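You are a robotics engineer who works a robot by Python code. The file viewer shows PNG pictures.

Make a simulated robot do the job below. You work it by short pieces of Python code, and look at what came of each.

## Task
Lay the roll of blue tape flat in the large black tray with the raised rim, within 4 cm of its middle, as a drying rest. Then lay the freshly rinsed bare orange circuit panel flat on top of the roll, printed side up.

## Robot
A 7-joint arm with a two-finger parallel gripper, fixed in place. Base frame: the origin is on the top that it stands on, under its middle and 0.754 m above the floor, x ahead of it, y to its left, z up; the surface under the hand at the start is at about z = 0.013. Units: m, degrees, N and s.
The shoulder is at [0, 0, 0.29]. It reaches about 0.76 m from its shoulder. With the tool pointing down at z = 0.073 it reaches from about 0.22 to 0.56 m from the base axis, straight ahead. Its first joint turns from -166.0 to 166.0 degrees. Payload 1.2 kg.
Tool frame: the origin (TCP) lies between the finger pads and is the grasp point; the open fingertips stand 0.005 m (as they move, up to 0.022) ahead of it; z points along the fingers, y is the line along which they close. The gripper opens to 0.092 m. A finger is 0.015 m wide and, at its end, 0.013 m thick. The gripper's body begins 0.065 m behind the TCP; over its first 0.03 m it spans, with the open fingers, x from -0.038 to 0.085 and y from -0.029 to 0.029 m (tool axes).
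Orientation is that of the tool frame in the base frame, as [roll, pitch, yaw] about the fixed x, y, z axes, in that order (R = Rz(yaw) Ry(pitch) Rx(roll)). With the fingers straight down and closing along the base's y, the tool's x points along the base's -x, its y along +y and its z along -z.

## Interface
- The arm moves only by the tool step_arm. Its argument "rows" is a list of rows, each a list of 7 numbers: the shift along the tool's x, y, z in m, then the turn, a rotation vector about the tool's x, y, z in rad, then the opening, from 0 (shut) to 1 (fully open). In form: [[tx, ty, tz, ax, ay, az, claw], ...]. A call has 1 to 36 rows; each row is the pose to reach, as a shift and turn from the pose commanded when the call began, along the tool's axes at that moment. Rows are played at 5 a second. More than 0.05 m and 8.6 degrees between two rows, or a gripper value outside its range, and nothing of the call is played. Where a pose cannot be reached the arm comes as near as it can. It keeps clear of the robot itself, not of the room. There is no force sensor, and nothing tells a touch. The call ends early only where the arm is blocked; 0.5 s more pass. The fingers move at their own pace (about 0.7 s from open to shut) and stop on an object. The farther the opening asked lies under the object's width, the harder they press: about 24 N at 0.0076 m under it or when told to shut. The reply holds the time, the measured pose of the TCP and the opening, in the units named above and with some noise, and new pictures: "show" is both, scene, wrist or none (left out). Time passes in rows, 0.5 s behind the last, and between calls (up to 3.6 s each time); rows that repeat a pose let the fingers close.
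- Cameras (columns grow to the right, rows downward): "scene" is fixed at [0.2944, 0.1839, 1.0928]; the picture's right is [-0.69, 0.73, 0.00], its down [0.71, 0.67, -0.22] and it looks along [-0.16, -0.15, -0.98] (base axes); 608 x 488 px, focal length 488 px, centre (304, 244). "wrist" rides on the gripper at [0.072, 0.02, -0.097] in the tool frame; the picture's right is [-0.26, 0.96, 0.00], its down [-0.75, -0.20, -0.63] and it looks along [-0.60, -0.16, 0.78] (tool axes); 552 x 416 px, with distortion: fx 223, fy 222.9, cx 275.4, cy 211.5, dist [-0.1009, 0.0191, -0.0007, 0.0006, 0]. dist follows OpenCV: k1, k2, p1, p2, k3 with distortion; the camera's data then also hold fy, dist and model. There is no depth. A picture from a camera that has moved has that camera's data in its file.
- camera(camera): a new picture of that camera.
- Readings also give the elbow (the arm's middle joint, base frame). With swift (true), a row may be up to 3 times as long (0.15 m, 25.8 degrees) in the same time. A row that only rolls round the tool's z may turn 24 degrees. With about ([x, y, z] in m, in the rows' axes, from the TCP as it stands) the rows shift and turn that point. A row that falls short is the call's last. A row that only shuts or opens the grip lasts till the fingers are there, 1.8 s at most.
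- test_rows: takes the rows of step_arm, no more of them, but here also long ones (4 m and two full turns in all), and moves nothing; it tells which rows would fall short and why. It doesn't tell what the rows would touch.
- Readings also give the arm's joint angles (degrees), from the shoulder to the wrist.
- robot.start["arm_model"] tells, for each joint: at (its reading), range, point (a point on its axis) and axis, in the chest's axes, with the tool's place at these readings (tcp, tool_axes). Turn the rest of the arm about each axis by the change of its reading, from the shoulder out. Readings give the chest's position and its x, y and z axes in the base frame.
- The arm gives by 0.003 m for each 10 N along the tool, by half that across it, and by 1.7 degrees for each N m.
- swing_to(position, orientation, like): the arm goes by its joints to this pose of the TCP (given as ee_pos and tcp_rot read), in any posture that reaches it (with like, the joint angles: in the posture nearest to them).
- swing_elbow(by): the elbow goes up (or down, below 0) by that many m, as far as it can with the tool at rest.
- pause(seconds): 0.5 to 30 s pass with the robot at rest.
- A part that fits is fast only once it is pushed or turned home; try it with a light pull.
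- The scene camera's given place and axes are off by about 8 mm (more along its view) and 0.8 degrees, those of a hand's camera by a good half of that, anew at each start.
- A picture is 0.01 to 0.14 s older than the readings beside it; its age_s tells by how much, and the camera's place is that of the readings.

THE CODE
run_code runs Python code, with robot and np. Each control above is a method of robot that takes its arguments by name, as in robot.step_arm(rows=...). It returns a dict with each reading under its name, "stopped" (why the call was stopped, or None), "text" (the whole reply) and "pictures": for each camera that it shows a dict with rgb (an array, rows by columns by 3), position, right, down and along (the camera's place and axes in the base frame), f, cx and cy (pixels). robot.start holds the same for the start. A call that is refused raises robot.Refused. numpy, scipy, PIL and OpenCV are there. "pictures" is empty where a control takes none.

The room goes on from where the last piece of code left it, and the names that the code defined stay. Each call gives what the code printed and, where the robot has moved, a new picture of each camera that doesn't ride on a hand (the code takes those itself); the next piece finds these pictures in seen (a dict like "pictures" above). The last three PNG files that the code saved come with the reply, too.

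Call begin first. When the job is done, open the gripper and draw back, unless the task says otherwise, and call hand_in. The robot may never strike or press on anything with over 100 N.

Request:
begin()

```text
The code runs in /workdir/runs/start0.
time_s: 0.0
ee_pos: [0.2879, 0.2686, 0.254]
tcp_rot: [-180.0, 0.0, 179.9]
width: 0.0918
joint angles: [-43.4, 22.8, -0.8, 94.5, -0.7, 62.7, 43.3]
elbow: [0.1037, 0.0947, 0.5467]
chest position: [-0.0003, -0.0001, 0.2894]
chest axes: [[1.0, -0.0002, 0.0], [0.0002, 1.0, 0.0], [0.0, 0.0, 1.0]]
at 0 s; pictures: scene
```

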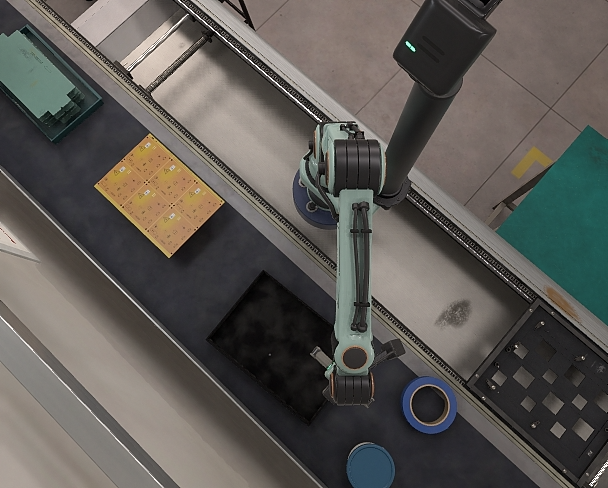

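```python
import numpy as np, cv2
from PIL import Image
print({k:v for k,v in robot.start.items() if k not in('pictures',)})
for k,v in robot.start['pictures'].items(): print(k,{a:b for a,b in v.items() if a!='rgb'})
r=robot.camera(camera='wrist')
print(r['text'])
p=r['pictures']['wrist']; print({a:b for a,b in p.items() if a!='rgb'})
Image.fromarray(p['rgb']).resize((1104,832),Image.LANCZOS).save('w.png')
s=robot.start['pictures']['scene']
Image.fromarray(s['rgb']).resize((1216,976),Image.LANCZOS).save('s.png')
```

```text
{'stopped': None, 'text': 'time_s: 0.0\nee_pos: [0.2879, 0.2686, 0.254]\ntcp_rot: [-180.0, 0.0, 179.9]\nwidth: 0.0918\njoint angles: [-43.4, 22.8, -0.8, 94.5, -0.7, 62.7, 43.3]\nelbow: [0.1037, 0.0947, 0.5467]\nchest position: [-0.0003, -0.0001, 0.2894]\nchest axes: [[1.0, -0.0002, 0.0], [0.0002, 1.0, 0.0], [0.0, 0.0, 1.0]]', 'time_s': 0.0, 'ee_pos': [0.2879, 0.2686, 0.254], 'tcp_rot': [-180.0, 0.0, 179.9], 'width': 0.0918, 'joint angles': [-43.4, 22.8, -0.8, 94.5, -0.7, 62.7, 43.3], 'elbow': [0.1037, 0.0947, 0.5467], 'chest position': [-0.0003, -0.0001, 0.2894], 'chest axes': [[1.0, -0.0002, 0.0], [0.0002, 1.0, 0.0], [0.0, 0.0, 1.0]], 'arm_model': {'at': [-43.43, 22.77, -0.81, 94.5, -0.68, 62.72, 43.3], 'range': [[-164.0, 164.0], [-84.0, 118.0], [-147.0, 147.0], [2.0, 147.0], [-84.0, 84.0], [-115.0, 115.0], [-172.0, 172.0]], 'point': [[0.0, 0.0, -0.1], [0.0, 0.0, 0.0], [0.0245, 0.0231, 0.0803], [0.1019, 0.0959, 0.2558], [0.2534, 0.2351, 0.1835], [0.2883, 0.268, 0.1588], [0.2883, 0.268, 0.0888]], 'axis': [[0.0, 0.0, -1.0], [-0.6875, 0.7262, 0.0], [0.2811, 0.2661, 0.9221], [-0.678, 0.735, -0.0054], [-0.3335, -0.3142, -0.8889], [-0.6857, 0.7279, 0.0], [0.0001, 0.0001, -1.0]], 'slides': [False, False, False, False, False, False, False], 'tcp': [0.2883,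 0.268, -0.0372], 'tool_axes': [[-1.0, 0.0002, -0.0001], [0.0002, 1.0, 0.0001], [0.0001, 0.0001, -1.0]]}}
scene {'position': array([0.2944, 0.1839, 1.0928]), 'right': array([-0.6851,  0.7285,  0.    ]), 'down': array([ 0.711 ,  0.6686, -0.218 ]), 'along': array([-0.1588, -0.1493, -0.976 ]), 'f': 488.2, 'cx': 304.0, 'cy': 244.0, 'age_s': 0.024}
wrist {'position': array([0.2157, 0.2856, 0.3483]), 'right': array([ 2.623e-01,  9.650e-01, -1.000e-04]), 'down': array([ 0.7535, -0.2047,  0.6248]), 'along': array([ 0.6029, -0.164 , -0.7808]), 'f': 223.0, 'cx': 275.4, 'cy': 211.5, 'fy': 222.9, 'dist': array([-0.1009,  0.0191, -0.0007,  0.0006,  0.    ]), 'model': 'radial', 'age_s': 0.025}
taken
{'position': array([0.2157, 0.2856, 0.3483]), 'right': array([ 2.623e-01,  9.650e-01, -1.000e-04]), 'down': array([ 0.7535, -0.2047,  0.6248]), 'along': array([ 0.6029, -0.164 , -0.7808]), 'f': 223.0, 'cx': 275.4, 'cy': 211.5, 'fy': 222.9, 'dist': array([-0.1009,  0.0191, -0.0007,  0.0006,  0.    ]), 'model': 'radial', 'age_s': 0.025}
at 0 s; pictures: w.png, s.png
```

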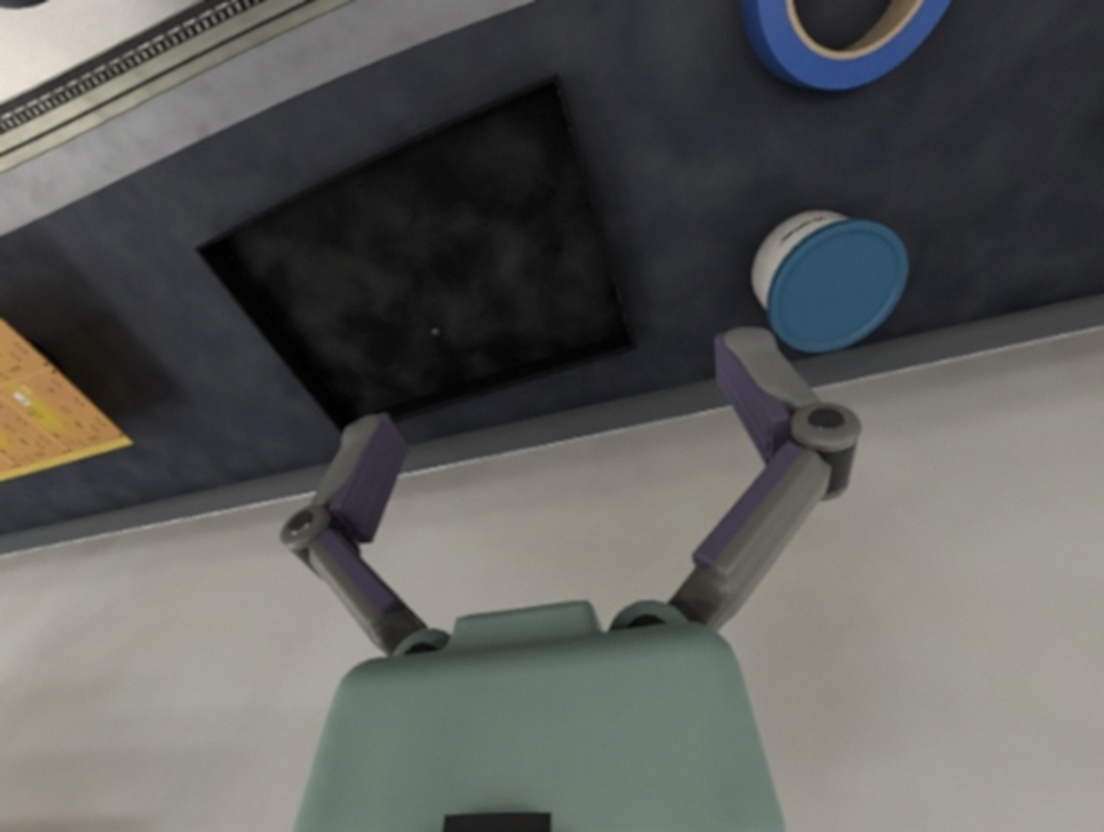

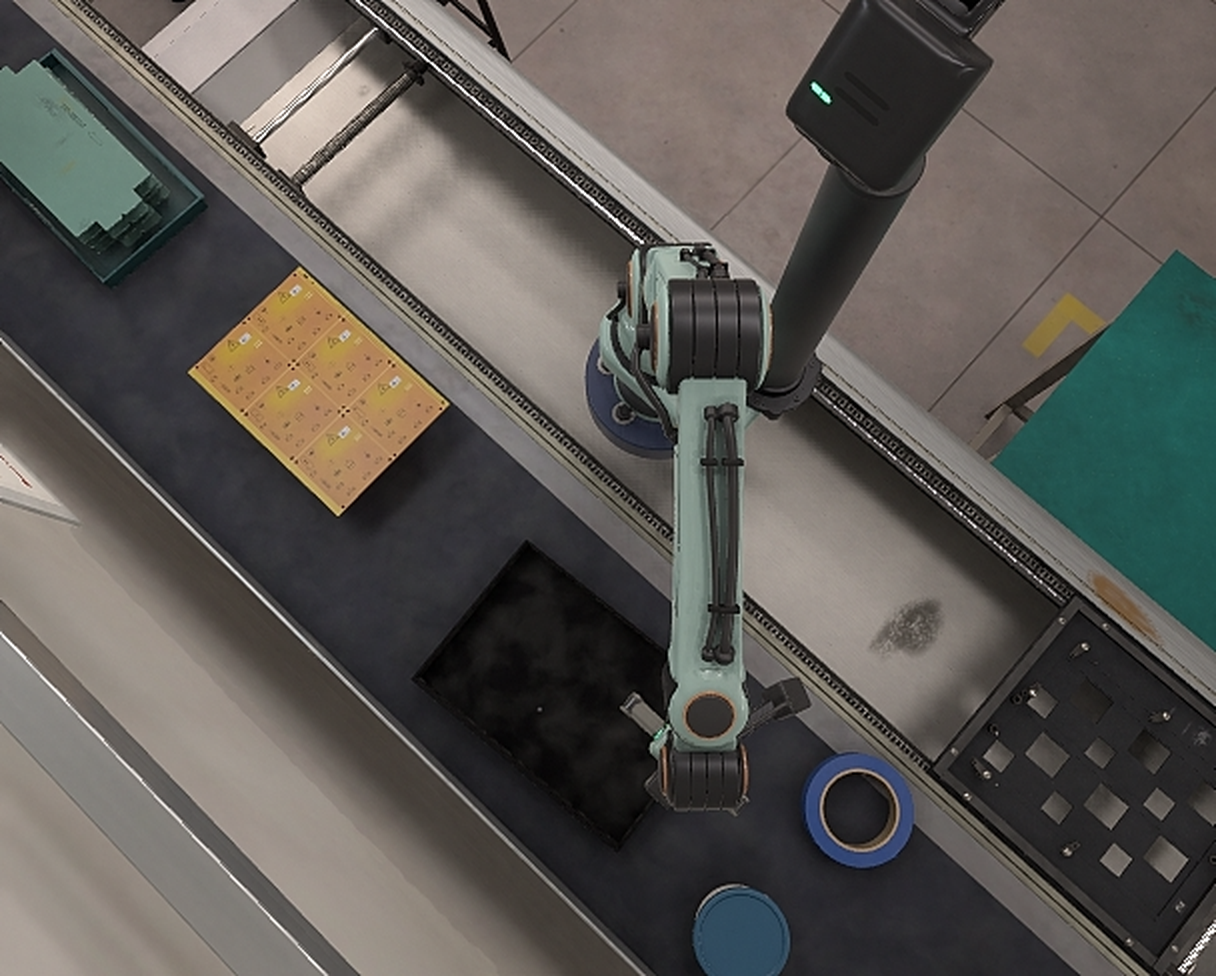

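```python
from scipy.spatial.transform import Rotation as Rot
def ray(p,u,v):
    if 'dist' in p:
        K=np.array([[p['f'],0,p['cx']],[0,p['fy'],p['cy']],[0,0,1]])
        x,y=cv2.undistortPointsIter(np.array([[[u,v]]],float),K,np.array(p['dist']),None,None,(cv2.TERM_CRITERIA_COUNT|cv2.TERM_CRITERIA_EPS,100,1e-9))[0,0]
    else:
        x=(u-p['cx'])/p['f']; y=(v-p['cy'])/p['f']
    d=np.array(p['along'])+x*np.array(p['right'])+y*np.array(p['down'])
    return np.array(p['position']),d/np.linalg.norm(d)
def bp(p,u,v,z):
    o,d=ray(p,u,v); return o+d*(z-o[2])/d[2]
def proj(p,P):
    P=np.atleast_2d(P)-np.array(p['position'])
    z=P@p['along']; x=P@p['right']/z; y=P@p['down']/z
    if 'dist' in p:
        k1,k2,p1,p2,k3=p['dist']; r2=x*x+y*y; k=1+k1*r2+k2*r2**2+k3*r2**3
        x,y=x*k+2*p1*x*y+p2*(r2+2*x*x), y*k+p1*(r2+2*y*y)+2*p2*x*y
        return np.c_[p['f']*x+p['cx'],p['fy']*y+p['cy']]
    return np.c_[p['f']*x+p['cx'],p['f']*y+p['cy']]
def tri(obs):
    A=np.zeros((3,3));b=np.zeros(3)
    rs=[ray(*o) for o in obs]
    for o,d in rs:
        M=np.eye(3)-np.outer(d,d);A+=M;b+=M@o
    P=np.linalg.solve(A,b)
    return P,[np.linalg.norm(np.cross(P-o,d)) for o,d in rs]
S0=robot.start['pictures']['scene']; W0=p
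np.set_printoptions(precision=4,suppress=True)
h=lambda a:(a+0.5)/2-0.5
for n,(u,v),z in [('tray1',(527,541),.03),('tray2',(414,680),.03),('tray3',(617,850),.03),('tape',(859,810),.04),('jar',(741,936),.06),('p1',(300,267),.06),('p2',(449,403),.06),('p3',(338,516),.06),('p4',(188,372),.06)]:
    print(n,bp(S0,h(u),h(v),z))
print(tri([(S0,h(527),h(541)),(W0,h(198),h(248))]))
print(tri([(S0,h(617),h(850)),(W0,h(636),h(347))]))
print(tri([(S0,h(338),h(516)),(W0,h(133),h(443))]))
print(tri([(S0,h(540),h(709)),(W0,h(435),h(331))]))
print(tri([(S0,h(741),h(936)),(W0,h(838),h(285))]))
def crop(p,box,sc,name,gam=1.0):
    a=p['rgb'].astype(float)/255
    a=(a**gam*255).astype(np.uint8)
    im=Image.fromarray(a).crop(box); im.resize((im.width*sc,im.height*sc),Image.BICUBIC).save(name)
crop(S0,(70,110,250,290),5,'a.png',0.7)
crop(S0,(190,250,490,488),4,'b.png',0.6)
```

```text
tray1 [ 0.2262 -0.0035  0.03  ]
tray2 [0.4166 0.0136 0.03  ]
tray3 [0.3934 0.2891 0.03  ]
tape [0.1935 0.4429 0.04  ]
jar [0.3655 0.4296 0.06  ]
p1 [ 0.1789 -0.4082  0.06  ]
p2 [ 0.1766 -0.1689  0.06  ]
p3 [ 0.3481 -0.1655  0.06  ]
p4 [ 0.3503 -0.4062  0.06  ]
(array([ 0.2295, -0.0057,  0.0129]), [np.float64(0.004473915357553454), np.float64(0.004473915357553484)])
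(array([0.3927, 0.2961, 0.0456]), [np.float64(0.008511089251948881), np.float64(0.008511089251948677)])
(array([ 0.3528, -0.1634,  0.0608]), [np.float64(0.005164935566858434), np.float64(0.005164935566858339)])
(array([0.3531, 0.1369, 0.0011]), [np.float64(0.00798052272510161), np.float64(0.007980522725101639)])
(array([0.3606, 0.4282, 0.0862]), [np.float64(0.005681691348907649), np.float64(0.00568169134890762)])
at 0 s; pictures: a.png, b.png
```

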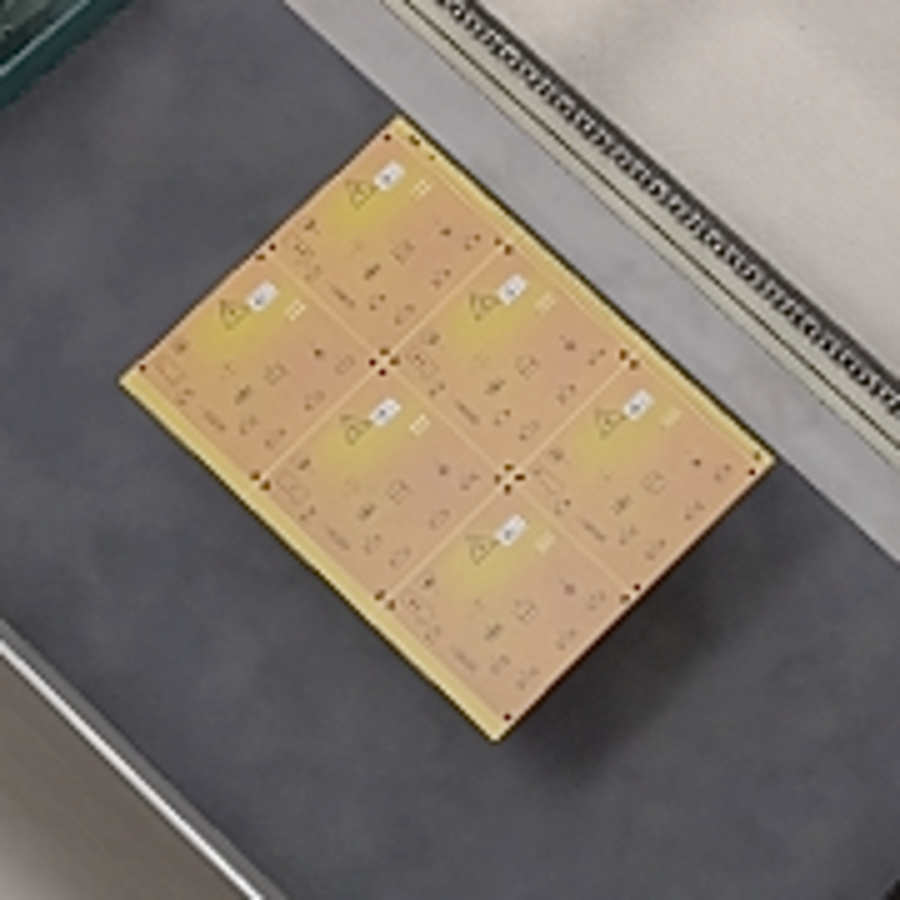

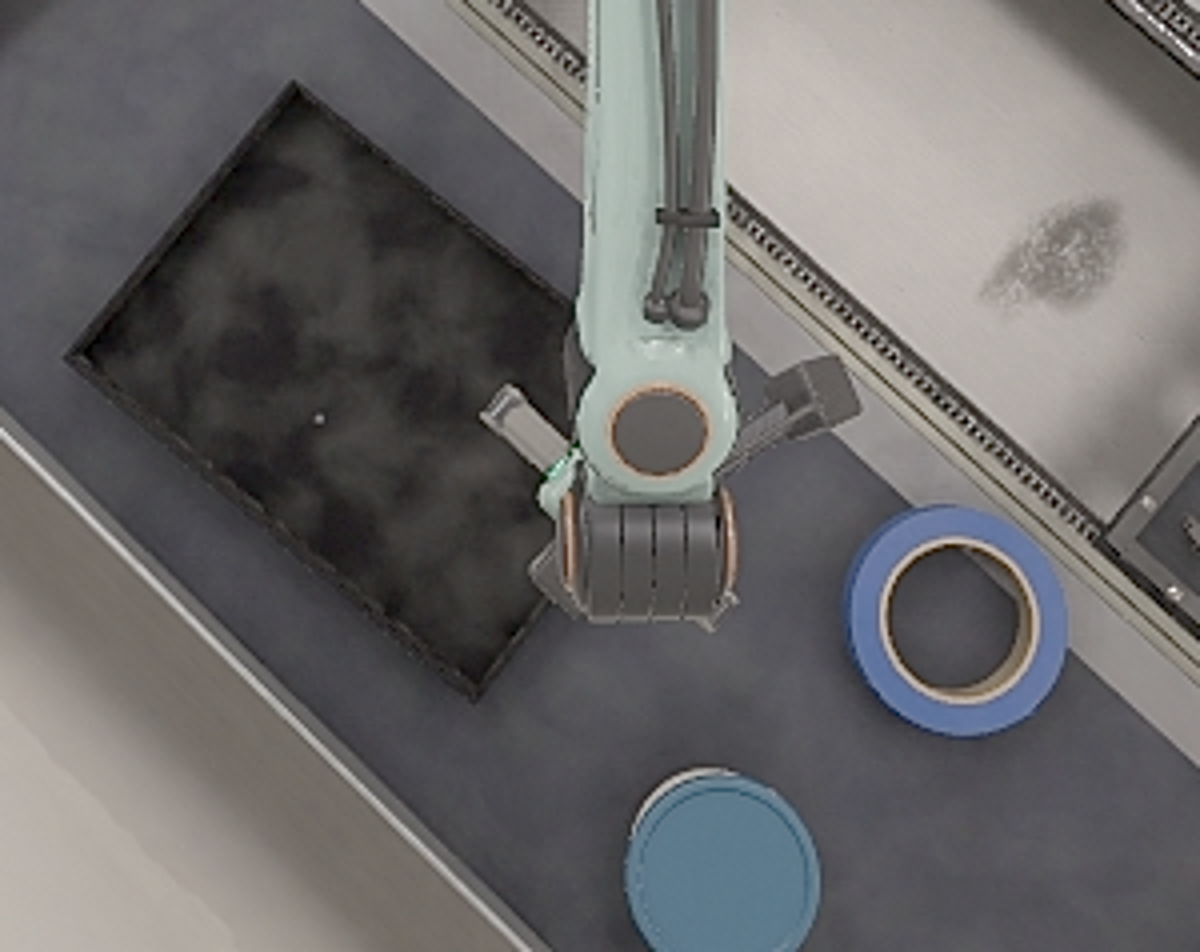

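```python
def Rm(rpy): return Rot.from_euler('xyz',rpy,degrees=True).as_matrix()
CP=np.array([0.288,0.2683,0.254]); CR=Rm([180,0,180]); CG=1.0
last=None
def mkrows(way,step=0.03,ang=6.0):
    # way: list of (pos,R,grip)
    rows=[];P,R,G=CP.copy(),CR.copy(),CG
    for (P1,R1,G1) in way:
        P1=np.array(P1,float) if P1 is not None else P; R1=R if R1 is None else R1; G1=G if G1 is None else G1
        rv=Rot.from_matrix(R.T@R1).as_rotvec()
        n=int(max(1,np.ceil(np.linalg.norm(P1-P)/step-1e-6),np.ceil(np.degrees(np.linalg.norm(rv))/ang-1e-6)))
        for i in range(1,n+1):
            t=i/n
            Pi=P+(P1-P)*t; Ri=R@Rot.from_rotvec(rv*t).as_matrix()
            rows.append((Pi,Ri,G+(G1-G)*t))
        P,R,G=P1,R1,G1
    return rows
def rel(rows):
    return [[*map(float,CR.T@(P-CP)),*map(float,Rot.from_matrix(CR.T@R).as_rotvec()),float(G)] for P,R,G in rows]
def play(rows,show='wrist',quiet=False):
    global CP,CR,CG,last
    while rows:
        part,rows=rows[:36],rows[36:]
        r=robot.step_arm(rows=rel(part),show=show if not rows else 'none')
        last=r
        CP,CR,CG=part[-1][0].copy(),part[-1][1].copy(),part[-1][2]
        e=np.array(r['ee_pos'])-CP; ea=np.degrees(Rot.from_matrix(Rm(r['tcp_rot'])@CR.T).as_rotvec())
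        if not quiet or r['stopped']: print('t',r['time_s'],'pos',r['ee_pos'],'rot',r['tcp_rot'],'w',r['width'],'err',e,ea.round(1),'J',r['joint angles'],'elb',r['elbow'])
        if r['stopped']:
            print('STOPPED',r['text']); CP=np.array(r['ee_pos']);CR=Rm(r['tcp_rot']); raise RuntimeError('stopped')
    return r
def go(P=None,R=None,G=None,step=0.03,ang=6.0,show='wrist',quiet=False):
    return play(mkrows([(P,R,G)],step,ang),show,quiet)
def test(way):
    r=robot.test_rows(rows=rel(mkrows(way,10,170))); print(r['text']); return r
def down(yaw): return Rm([180,0,yaw])
def wshot(name,sc=2,gam=0.8):
    p=robot.camera(camera='wrist')['pictures']['wrist']; crop(p,(0,0,552,416),sc,name,gam); return p
test([((0.2,0.44,0.254),down(180),1)])
test([((0.2,0.44,0.254),down(245),1)])
```

```text
every row is in reach
every row is in reach
at 0 s; pictures: scene
```

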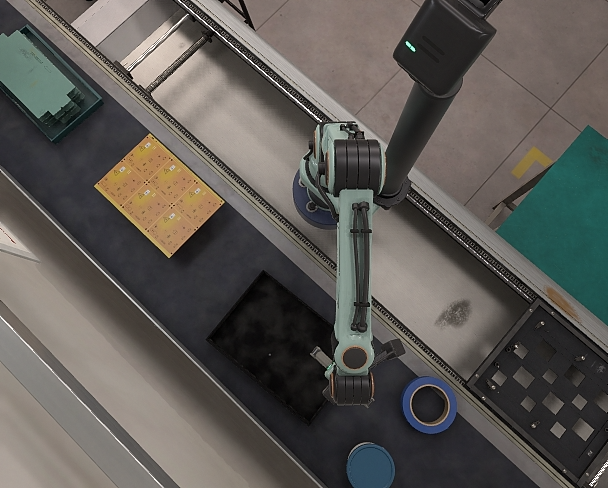

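```python
go((0.17,0.36,0.23),down(200),show='none')
W1=wshot('a.png')
go((0.15,0.44,0.18),down(180),show='none')
W2=wshot('b.png')
```

```text
t 1.8 pos [0.1704, 0.3588, 0.2275] rot [179.8, 0.0, -159.9] w 0.0918 err [ 0.0004 -0.0012 -0.0025] [0.2 0.1 0.1] J [-60.4, 25.4, 6.6, 96.0, 5.3, 58.5, 41.8] elb [0.0717, 0.132, 0.541]
t 3.0 pos [0.1493, 0.4396, 0.179] rot [-179.9, 0.3, -179.9] w 0.0918 err [-0.0007 -0.0004 -0.001 ] [-0.1 -0.3  0.1] J [-66.2, 42.6, 10.9, 78.0, 14.9, 59.1, 61.2] elb [0.0834, 0.2035, 0.4838]
at 3 s; pictures: scene, a.png, b.png
```

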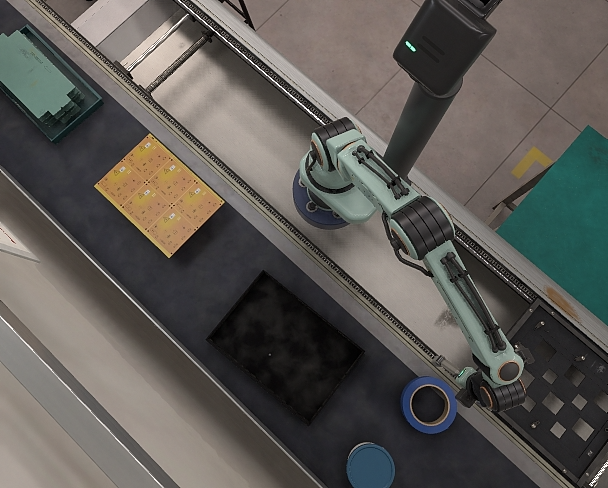

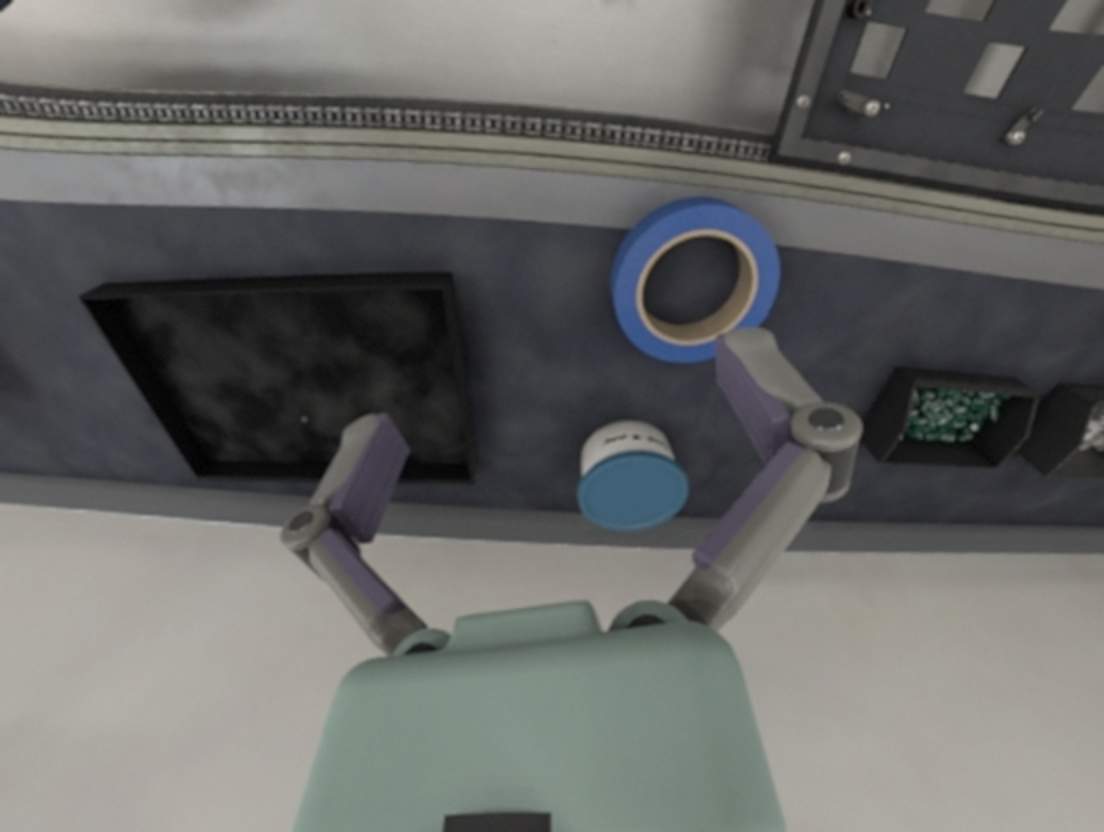

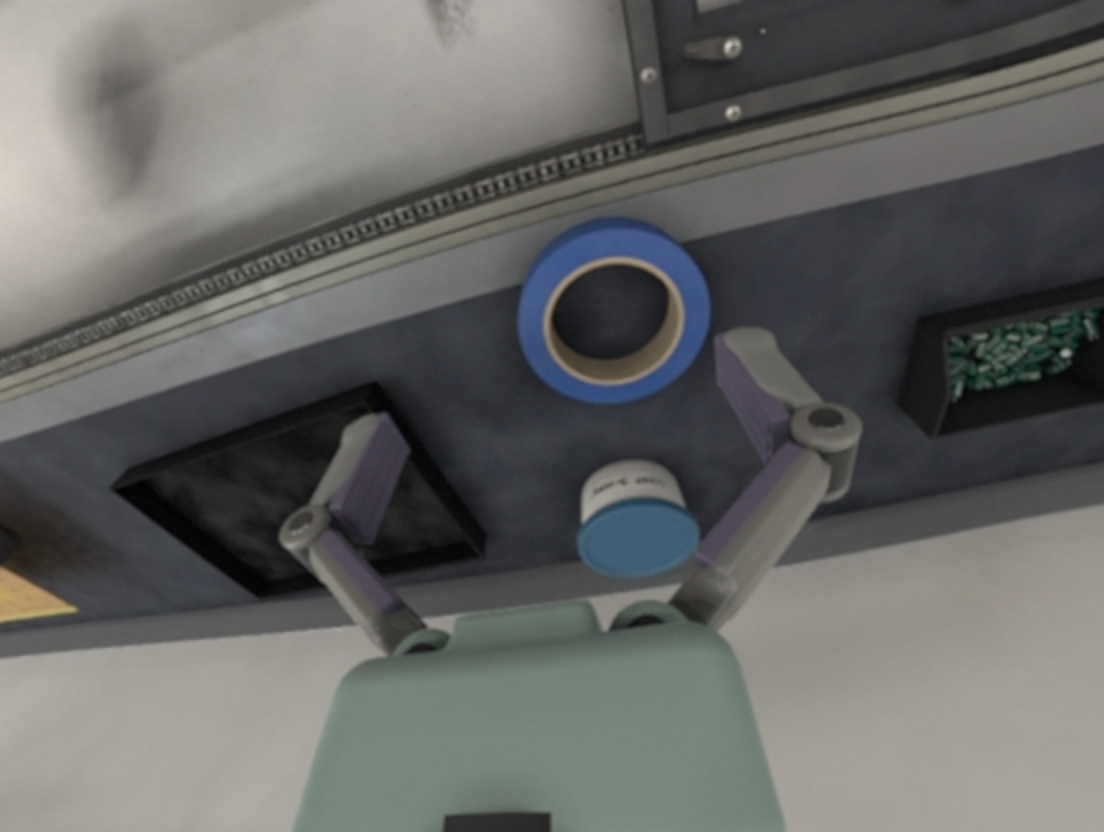

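```python
from scipy.optimize import least_squares
S1=seen['scene']
def tape_cont(p,c,sc=4):
    a=cv2.resize(p['rgb'],None,fx=sc,fy=sc,interpolation=cv2.INTER_CUBIC).astype(float)
    m=((a[...,2]-a[...,0])>40).astype(np.uint8)
    cs,hi=cv2.findContours(m,cv2.RETR_CCOMP,cv2.CHAIN_APPROX_NONE)
    best=None
    for i,k in enumerate(cs):
        if hi[0][i][3]>=0 and cv2.pointPolygonTest(k,(c[0]*sc,c[1]*sc),False)>0:
            best=(k,cs[hi[0][i][3]])
    f=lambda k:(k[::8,0,:]+0.5)/sc-0.5
    return f(best[0]),f(best[1])
obs=[(W1,tape_cont(W1,(348,143))),(W2,tape_cont(W2,(307,160)))]
def res(x,obs):
    out=[]
    for p,(ci,co) in obs:
        Q=np.array([bp(p,u,v,x[2]) for u,v in ci])
        out+=list(np.linalg.norm(Q[:,:2]-x[:2],axis=1)-x[3])
    return np.array(out)
s=least_squares(res,[0.19,0.44,0.04,0.04],args=(obs,));print(s.x,np.std(s.fun))
for p,(ci,co) in obs+[(S1,tape_cont(S1,(429,405)))]:
  for z in (0.03,0.04,0.05,0.06):
    Q=np.array([bp(p,u,v,z) for u,v in ci]); Qo=np.array([bp(p,u,v,z) for u,v in co])
    t=least_squares(lambda x:np.linalg.norm(Q[:,:2]-x[:2],axis=1)-x[2],[.2,.44,.04]); print(z,t.x,np.std(t.fun).round(5),np.percentile(np.linalg.norm(Qo[:,:2]-t.x[:2],axis=1),[5,25,50,95]))
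print('tray')
print(tri([(W0,h(198),h(248)),(W1,h(81),h(296)),(W2,h(111),h(487))]))
print(tri([(W0,h(556),h(76)),(W1,h(452),h(274)),(W2,h(376),h(383))]))
print(tri([(W0,h(636),h(347)),(W1,h(474),h(482)),(W2,h(485),h(557))]))
print(tri([(W1,h(197),h(478)),(W2,h(259),h(597))]))
print(tri([(W0,h(435),h(331)),(W1,h(304),h(419))]))
print(tri([(W0,h(133),h(443)),(W2,h(78),h(610))]))
print('screws',tri([(W1,h(803),h(101)),(W2,h(648),h(75))]),tri([(W1,h(844),h(157)),(W2,h(733),h(112))]))
```

```text
Traceback (most recent call last):
  File "code5", line 14, in <module>
    obs=[(W1,tape_cont(W1,(348,143))),(W2,tape_cont(W2,(307,160)))]
             ~~~~~~~~~^^^^^^^^^^^^^^
  File "code5", line 13, in tape_cont
    return f(best[0]),f(best[1])
             ~~~~^^^
TypeError: 'NoneType' object is not subscriptable
at 3 s; pictures: none, as the robot has not moved
```

```python
from scipy.ndimage import map_coordinates
def tape_cont(p,c):
    a=p['rgb'].astype(float); m=a[...,2]-a[...,0]
    ci=[];co=[]
    for th in np.arange(0,360,5):
        d=np.array([np.cos(np.radians(th)),np.sin(np.radians(th))])
        rr=np.arange(0,90,0.1); pts=np.array(c)+rr[:,None]*d
        v=map_coordinates(m,[pts[:,1],pts[:,0]],order=1)
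        idx=np.where(v>45)[0]
        if len(idx)<50: continue
        i=idx[0]
        while i>0 and v[i]>25: i-=1
        j=idx[0]
        while j<len(v)-1 and v[j]>45: j+=1
        if j-i<50: continue
        ci.append(pts[i]);co.append(pts[j])
    return np.array(ci),np.array(co)
obs=[(W1,tape_cont(W1,(348,143))),(W2,tape_cont(W2,(307,160)))]
def res(x,obs):
    out=[]
    for p,(ci,co) in obs:
        Q=np.array([bp(p,u,v,x[2]) for u,v in ci])
        out+=list(np.linalg.norm(Q[:,:2]-x[:2],axis=1)-x[3])
    return np.array(out)
s=least_squares(res,[0.19,0.44,0.04,0.04],args=(obs,),loss='soft_l1',f_scale=0.001);print(s.x,np.std(s.fun))
for p,(ci,co) in obs+[(S1,tape_cont(S1,(429,405)))]:
  for z in (0.03,0.04,0.05,0.06):
    Q=np.array([bp(p,u,v,z) for u,v in ci]); Qo=np.array([bp(p,u,v,z) for u,v in co])
    t=least_squares(lambda x:np.linalg.norm(Q[:,:2]-x[:2],axis=1)-x[2],[.2,.44,.04],loss='soft_l1',f_scale=0.001); print(z,t.x,np.std(t.fun).round(5),np.percentile(np.linalg.norm(Qo[:,:2]-t.x[:2],axis=1),[5,25,50,95]))
print('tray')
print(tri([(W0,h(198),h(248)),(W1,h(81),h(296)),(W2,h(111),h(487))]))
print(tri([(W0,h(556),h(76)),(W1,h(452),h(274)),(W2,h(376),h(383))]))
print(tri([(W0,h(636),h(347)),(W1,h(474),h(482)),(W2,h(485),h(557))]))
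print(tri([(W1,h(197),h(478)),(W2,h(259),h(597))]))
print(tri([(W0,h(435),h(331)),(W1,h(304),h(419))]))
print(tri([(W0,h(133),h(443)),(W2,h(78),h(610))]))
print('screws',tri([(W1,h(803),h(101)),(W2,h(648),h(75))]),tri([(W1,h(844),h(157)),(W2,h(733),h(112))]))
```

```text
[0.206  0.4631 0.0303 0.0425] 0.00020512598213401353
0.03 [0.2064 0.4633 0.0426] 0.00013 [0.0568 0.0573 0.0576 0.0629]
0.04 [0.2027 0.4596 0.0412] 0.00012 [0.0549 0.0554 0.0556 0.0608]
0.05 [0.199  0.4558 0.0397] 0.00012 [0.0529 0.0534 0.0537 0.0586]
0.06 [0.1953 0.452  0.0383] 0.00012 [0.051  0.0515 0.0517 0.0565]
0.03 [0.206  0.463  0.0425] 8e-05 [0.0564 0.0566 0.057  0.0605]
0.04 [0.2007 0.4629 0.0408] 8e-05 [0.054  0.0543 0.0547 0.058 ]
0.05 [0.1955 0.4627 0.039 ] 7e-05 [0.0517 0.0519 0.0523 0.0555]
0.06 [0.1902 0.4625 0.0373] 7e-05 [0.0494 0.0496 0.05   0.053 ]
0.03 [0.1919 0.4452 0.0423] 0.00012 [0.0547 0.055  0.0556 0.0578]
0.04 [0.1929 0.4427 0.0419] 0.00012 [0.0542 0.0544 0.0551 0.0572]
0.05 [0.1938 0.4403 0.0415] 0.00012 [0.0536 0.0539 0.0545 0.0567]
0.06 [0.1948 0.4378 0.0411] 0.00012 [0.0531 0.0534 0.054  0.0561]
tray
(array([0.2346, 0.0158, 0.0353]), [np.float64(0.0020607598787378864), np.float64(0.0019442270423041543), np.float64(0.0020310662635769964)])
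(array([0.2135, 0.2914, 0.0127]), [np.float64(0.0030207437501149413), np.float64(0.0017093933718647578), np.float64(0.0019874599013076197)])
(array([0.403 , 0.3065, 0.0339]), [np.float64(0.0022181540594978706), np.float64(0.0016522289775998216), np.float64(0.0015644628335797755)])
(array([0.4342, 0.0177, 0.0262]), [np.float64(0.0019396645643184314), np.float64(0.0019396645643184214)])
(array([0.35  , 0.1531, 0.0236]), [np.float64(0.0013246567435043028), np.float64(0.0013246567435044436)])
(array([ 0.3531, -0.1429,  0.0716]), [np.float64(0.0014031919128723914), np.float64(0.0014031919128724554)])
screws (array([0.0871, 0.5052, 0.0084]), [np.float64(6.099402712828688e-05), np.float64(6.099402712829092e-05)]) (array([0.1133, 0.5458, 0.0064]), [np.float64(7.278963301490799e-05), np.float64(7.278963301492671e-05)])
at 3 s; pictures: none, as the robot has not moved
```

```python
go((0.2,0.42,0.17),down(260),ang=8,show='none')
W3=wshot('a.png')
go((0.22,0.46,0.17),down(340),ang=8,show='none')
W4=wshot('b.png')
go((0.2,0.44,0.15),down(220),ang=8,show='none',quiet=True)
go((0.2,0.47,0.14),down(110),ang=8,show='none')
W5=wshot('c.png')
```

```text
t 5.5 pos [0.2009, 0.4187, 0.1671] rot [-179.8, -0.1, -100.0] w 0.0918 err [ 0.0009 -0.0013 -0.0029] [-0.1 -0.2  0. ] J [-68.8, 43.4, -9.0, 78.6, -11.2, 57.8, -8.2] elb [0.084, 0.2061, 0.4799]
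t 7.9 pos [0.2212, 0.4593, 0.1697] rot [179.9, -0.1, -20.0] w 0.0918 err [ 0.0012 -0.0007 -0.0003] [-0.1 -0.1 -0. ] J [-68.7, 56.1, -18.5, 54.5, -39.3, 65.7, -65.2] elb [0.1016, 0.235, 0.4274]
t 14.6 pos [0.1993, 0.4698, 0.1393] rot [-180.0, 0.0, 110.0] w 0.0918 err [-0.0007 -0.0002 -0.0007] [-0.  0. -0.] J [-60.7, 59.3, 23.0, 55.7, 42.4, 60.3, 104.6] elb [0.1165, 0.2368, 0.4153]
at 15 s; pictures: scene, a.png, b.png, c.png
```

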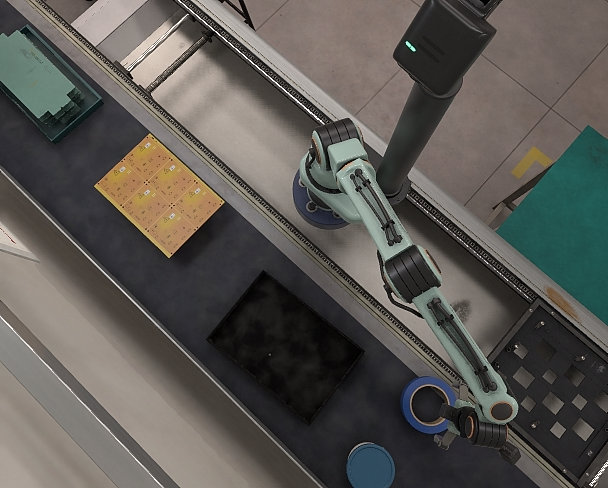

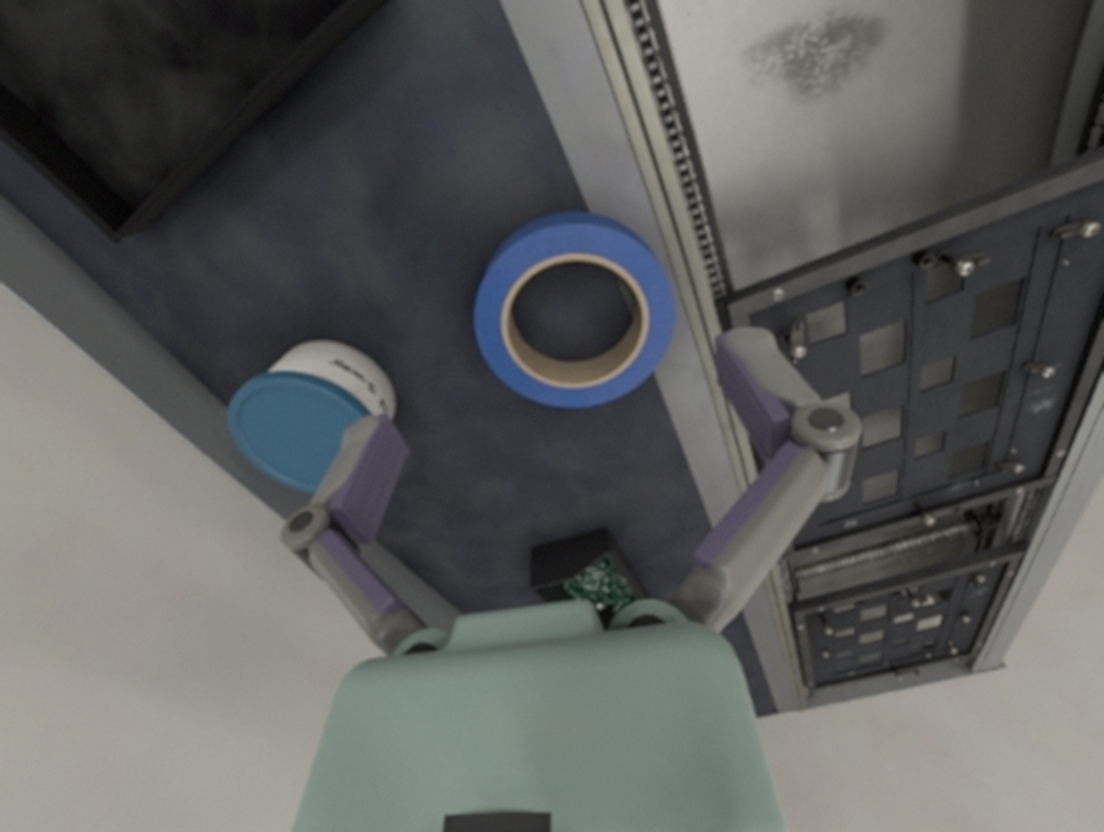

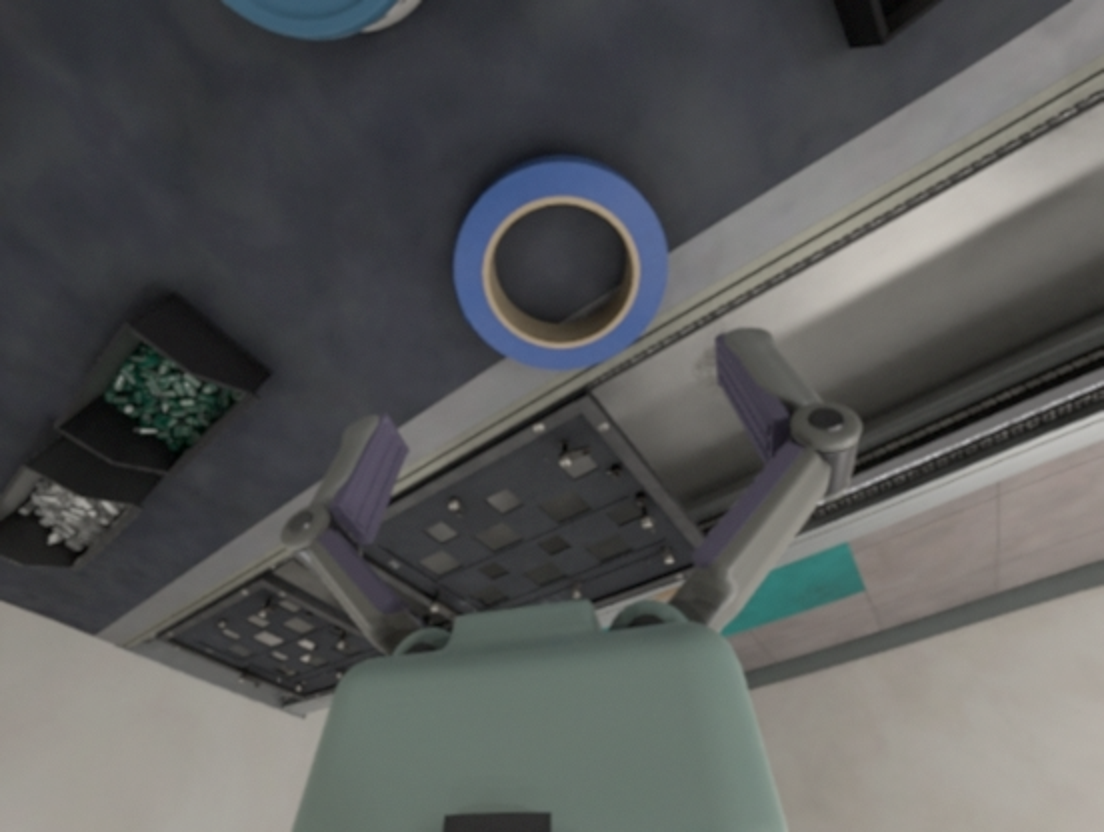

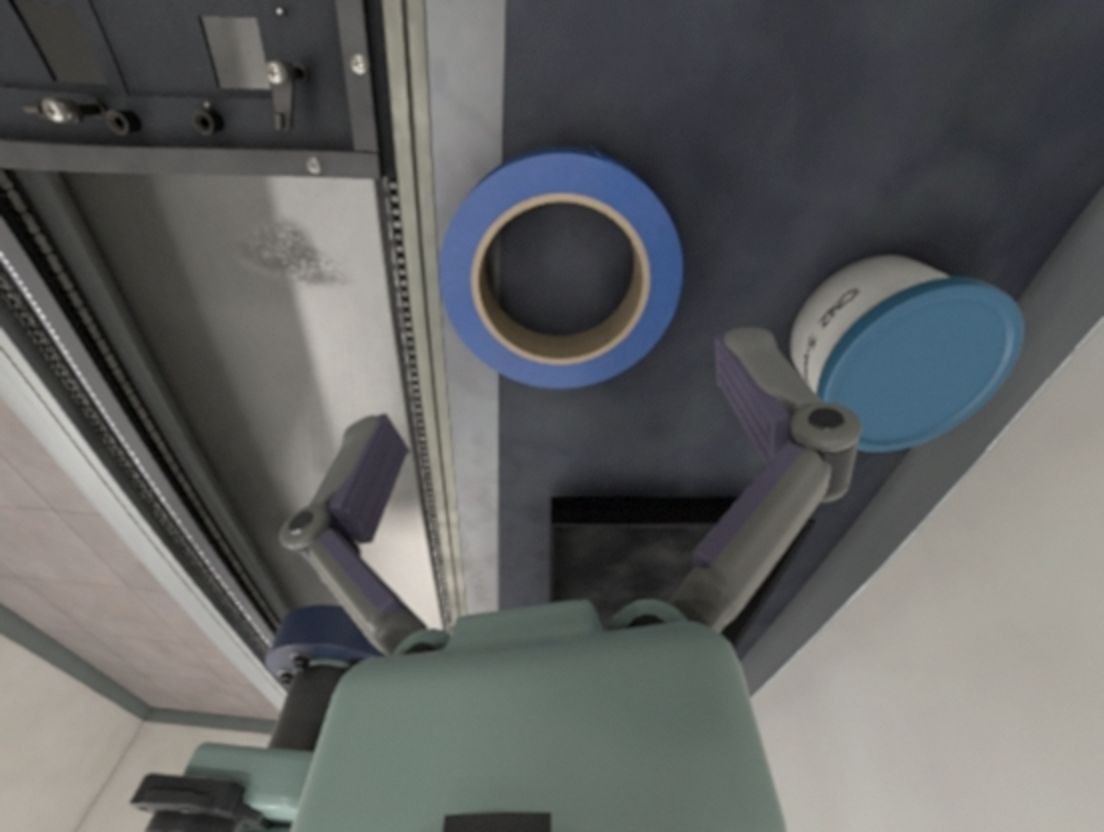

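```python
def corr(p,x):
    Rc=np.c_[p['right'],p['down'],p['along']]
    q=dict(p); q['position']=np.array(p['position'])+Rc@x[:3]
    R2=Rc@Rot.from_rotvec(x[3:6]).as_matrix()
    q['right'],q['down'],q['along']=R2.T
    return q
def nrm(p,pts):
    pts=np.array(pts,float).reshape(-1,1,2)
    if 'dist' in p:
        K=np.array([[p['f'],0,p['cx']],[0,p['fy'],p['cy']],[0,0,1]])
        return cv2.undistortPointsIter(pts,K,np.array(p['dist']),None,None,(3,100,1e-9))[:,0]
    return (pts[:,0]-[p['cx'],p['cy']])/p['f']
def bpn(p,n,z):
    d=p['along']+n[:,:1]*p['right']+n[:,1:]*p['down']
    return p['position']+d*((z-p['position'][2])/d[:,2])[:,None]
tv=[(W1,(348,143)),(W2,(307,160)),(W3,(288,160)),(W4,(281,136)),(W5,(281,139))]
tobs=[(p,nrm(p,tape_cont(p,c)[0]),nrm(p,tape_cont(p,c)[1])) for p,c in tv]
def refine(p,u,v,r=3):
    g=p['rgb'].astype(float).mean(2); u=h(u);v=h(v)
    for _ in range(3):
        iu,iv=int(round(u)),int(round(v)); w=g[iv-r:iv+r+1,iu-r:iu+r+1]; w=np.clip(w-(w.min()+w.max())/2,0,None)
        yy,xx=np.mgrid[iv-r:iv+r+1,iu-r:iu+r+1]; u,v=(w*xx).sum()/w.sum(),(w*yy).sum()/w.sum()
    return (u,v)
pts={'s1':[(W1,803,101),(W2,648,75),(W3,779,293),(W4,603,427),(W5,313,164)],
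's2':[(W1,844,157),(W2,733,112),(W4,539,428),(W5,359,63)],
's3':[(W1,872,107),(W2,732,47),(W3,799,352),(W4,565,462),(W5,277,72)],
'dot':[(W0,435,331),(W1,304,419)]}
pts={k:[(p,refine(p,u,v)) for p,u,v in o] for k,o in pts.items()}
names=list(pts)
P0=[tri([(p,*uv) for p,uv in pts[k]])[0] for k in names]
def res(x):
    out=list(x[:3]/0.004*0.3)+list(x[3:6]/0.008*0.3)
    for p,ni,no in tobs:
        q=corr(p,x); Q=bpn(q,ni,x[8]); out+=list((np.linalg.norm(Q[:,:2]-x[6:8],axis=1)-x[9])/0.001*0.4)
    for i,k in enumerate(names):
        for p,uv in pts[k]:
            out+=list(proj(corr(p,x),x[10+3*i:13+3*i])[0]-uv)
    return np.array(out)
s=least_squares(res,np.r_[np.zeros(6),.2,.46,.035,.042,np.ravel(P0)],loss='soft_l1',x_scale=0.01)
print(s.x[:6],np.degrees(s.x[3:6]),s.x[6:10],s.x[10:].reshape(-1,3),np.std(s.fun),s.fun[-32:].round(1))
print(np.sqrt(np.diag(np.linalg.inv(s.jac.T@s.jac)))[:10]*0.3)
XW=s.x[:6].copy()
for p,ni,no in tobs:
    Q=bpn(corr(p,XW),no,s.x[8]);print(np.percentile(np.linalg.norm(Q[:,:2]-s.x[6:8],axis=1),[5,25,50,95]))
```

```text
[ 0.0022  0.0048 -0.003   0.0008 -0.003  -0.0074] [ 0.0485 -0.174  -0.4228] [0.2062 0.4627 0.0376 0.0422] [[0.0876 0.5035 0.0133]
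 [0.1136 0.544  0.0126]
 [0.0851 0.5395 0.0285]
 [0.3517 0.1538 0.0307]] 0.29475898084557944 [-0.2 -0.1 -0.5 -0.   1.2  1.   0.1 -0.2  0.5 -0.2  0.   0.2  0.1  0.1
  0.4 -0.2 -0.1 -0.1 -0.5  0.  -0.1  0.1  1.2  0.5  0.1 -0.2  0.1 -0.2
  1.2  0.1 -1.1 -0.3]
[0.0004 0.0026 0.0033 0.0019 0.0017 0.0018 0.0001 0.0001 0.0041 0.0001]
[0.0561 0.0568 0.0571 0.0619]
[0.0551 0.0558 0.0568 0.0595]
[0.0544 0.0553 0.0572 0.0614]
[0.056  0.0564 0.0568 0.0572]
[0.0555 0.0557 0.0564 0.0577]
at 15 s; pictures: none, as the robot has not moved
```

```python
def wshot(name,sc=2,gam=0.8):
    p=robot.camera(camera='wrist')['pictures']['wrist']; crop(p,(0,0,552,416),sc,name,gam); return corr(p,XW)
W0c,W1c,W2c,W3c,W4c,W5c=[corr(p,XW) for p in (W0,W1,W2,W3,W4,W5)]
go((0.28,0.28,0.15),down(110),ang=8,show='none')
T1=wshot('a.png',gam=0.5)
go((0.29,0.14,0.15),down(170),ang=8,show='none')
T2=wshot('b.png',gam=0.5)
go((0.32,0.02,0.15),down(100),ang=8,show='none')
T3=wshot('c.png',gam=0.5)
```

```text
t 16.6 pos [0.2812, 0.2792, 0.1476] rot [-180.0, -0.1, 110.1] w 0.0918 err [ 0.0012 -0.0008 -0.0024] [0.1 0.  0.1] J [-22.5, 38.2, 35.6, 101.1, 28.8, 42.4, 101.4] elb [0.1758, 0.0931, 0.5041]
t 18.6 pos [0.2898, 0.1407, 0.1507] rot [-180.0, 0.0, 169.9] w 0.0918 err [-0.0002  0.0007  0.0007] [-0.   0.  -0.1] J [-7.8, 24.1, 23.4, 121.3, 11.5, 35.7, 32.7] elb [0.1394, 0.0319, 0.5461]
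t 21.0 pos [0.3203, 0.019, 0.148] rot [-179.7, -0.1, 99.9] w 0.0918 err [ 0.0003 -0.001  -0.002 ] [ 0.   0.3 -0.1] J [9.8, 23.5, 17.2, 121.5, 8.2, 36.0, 81.3] elb [0.1409, -0.0153, 0.5472]
at 21 s; pictures: scene, a.png, b.png, c.png
```

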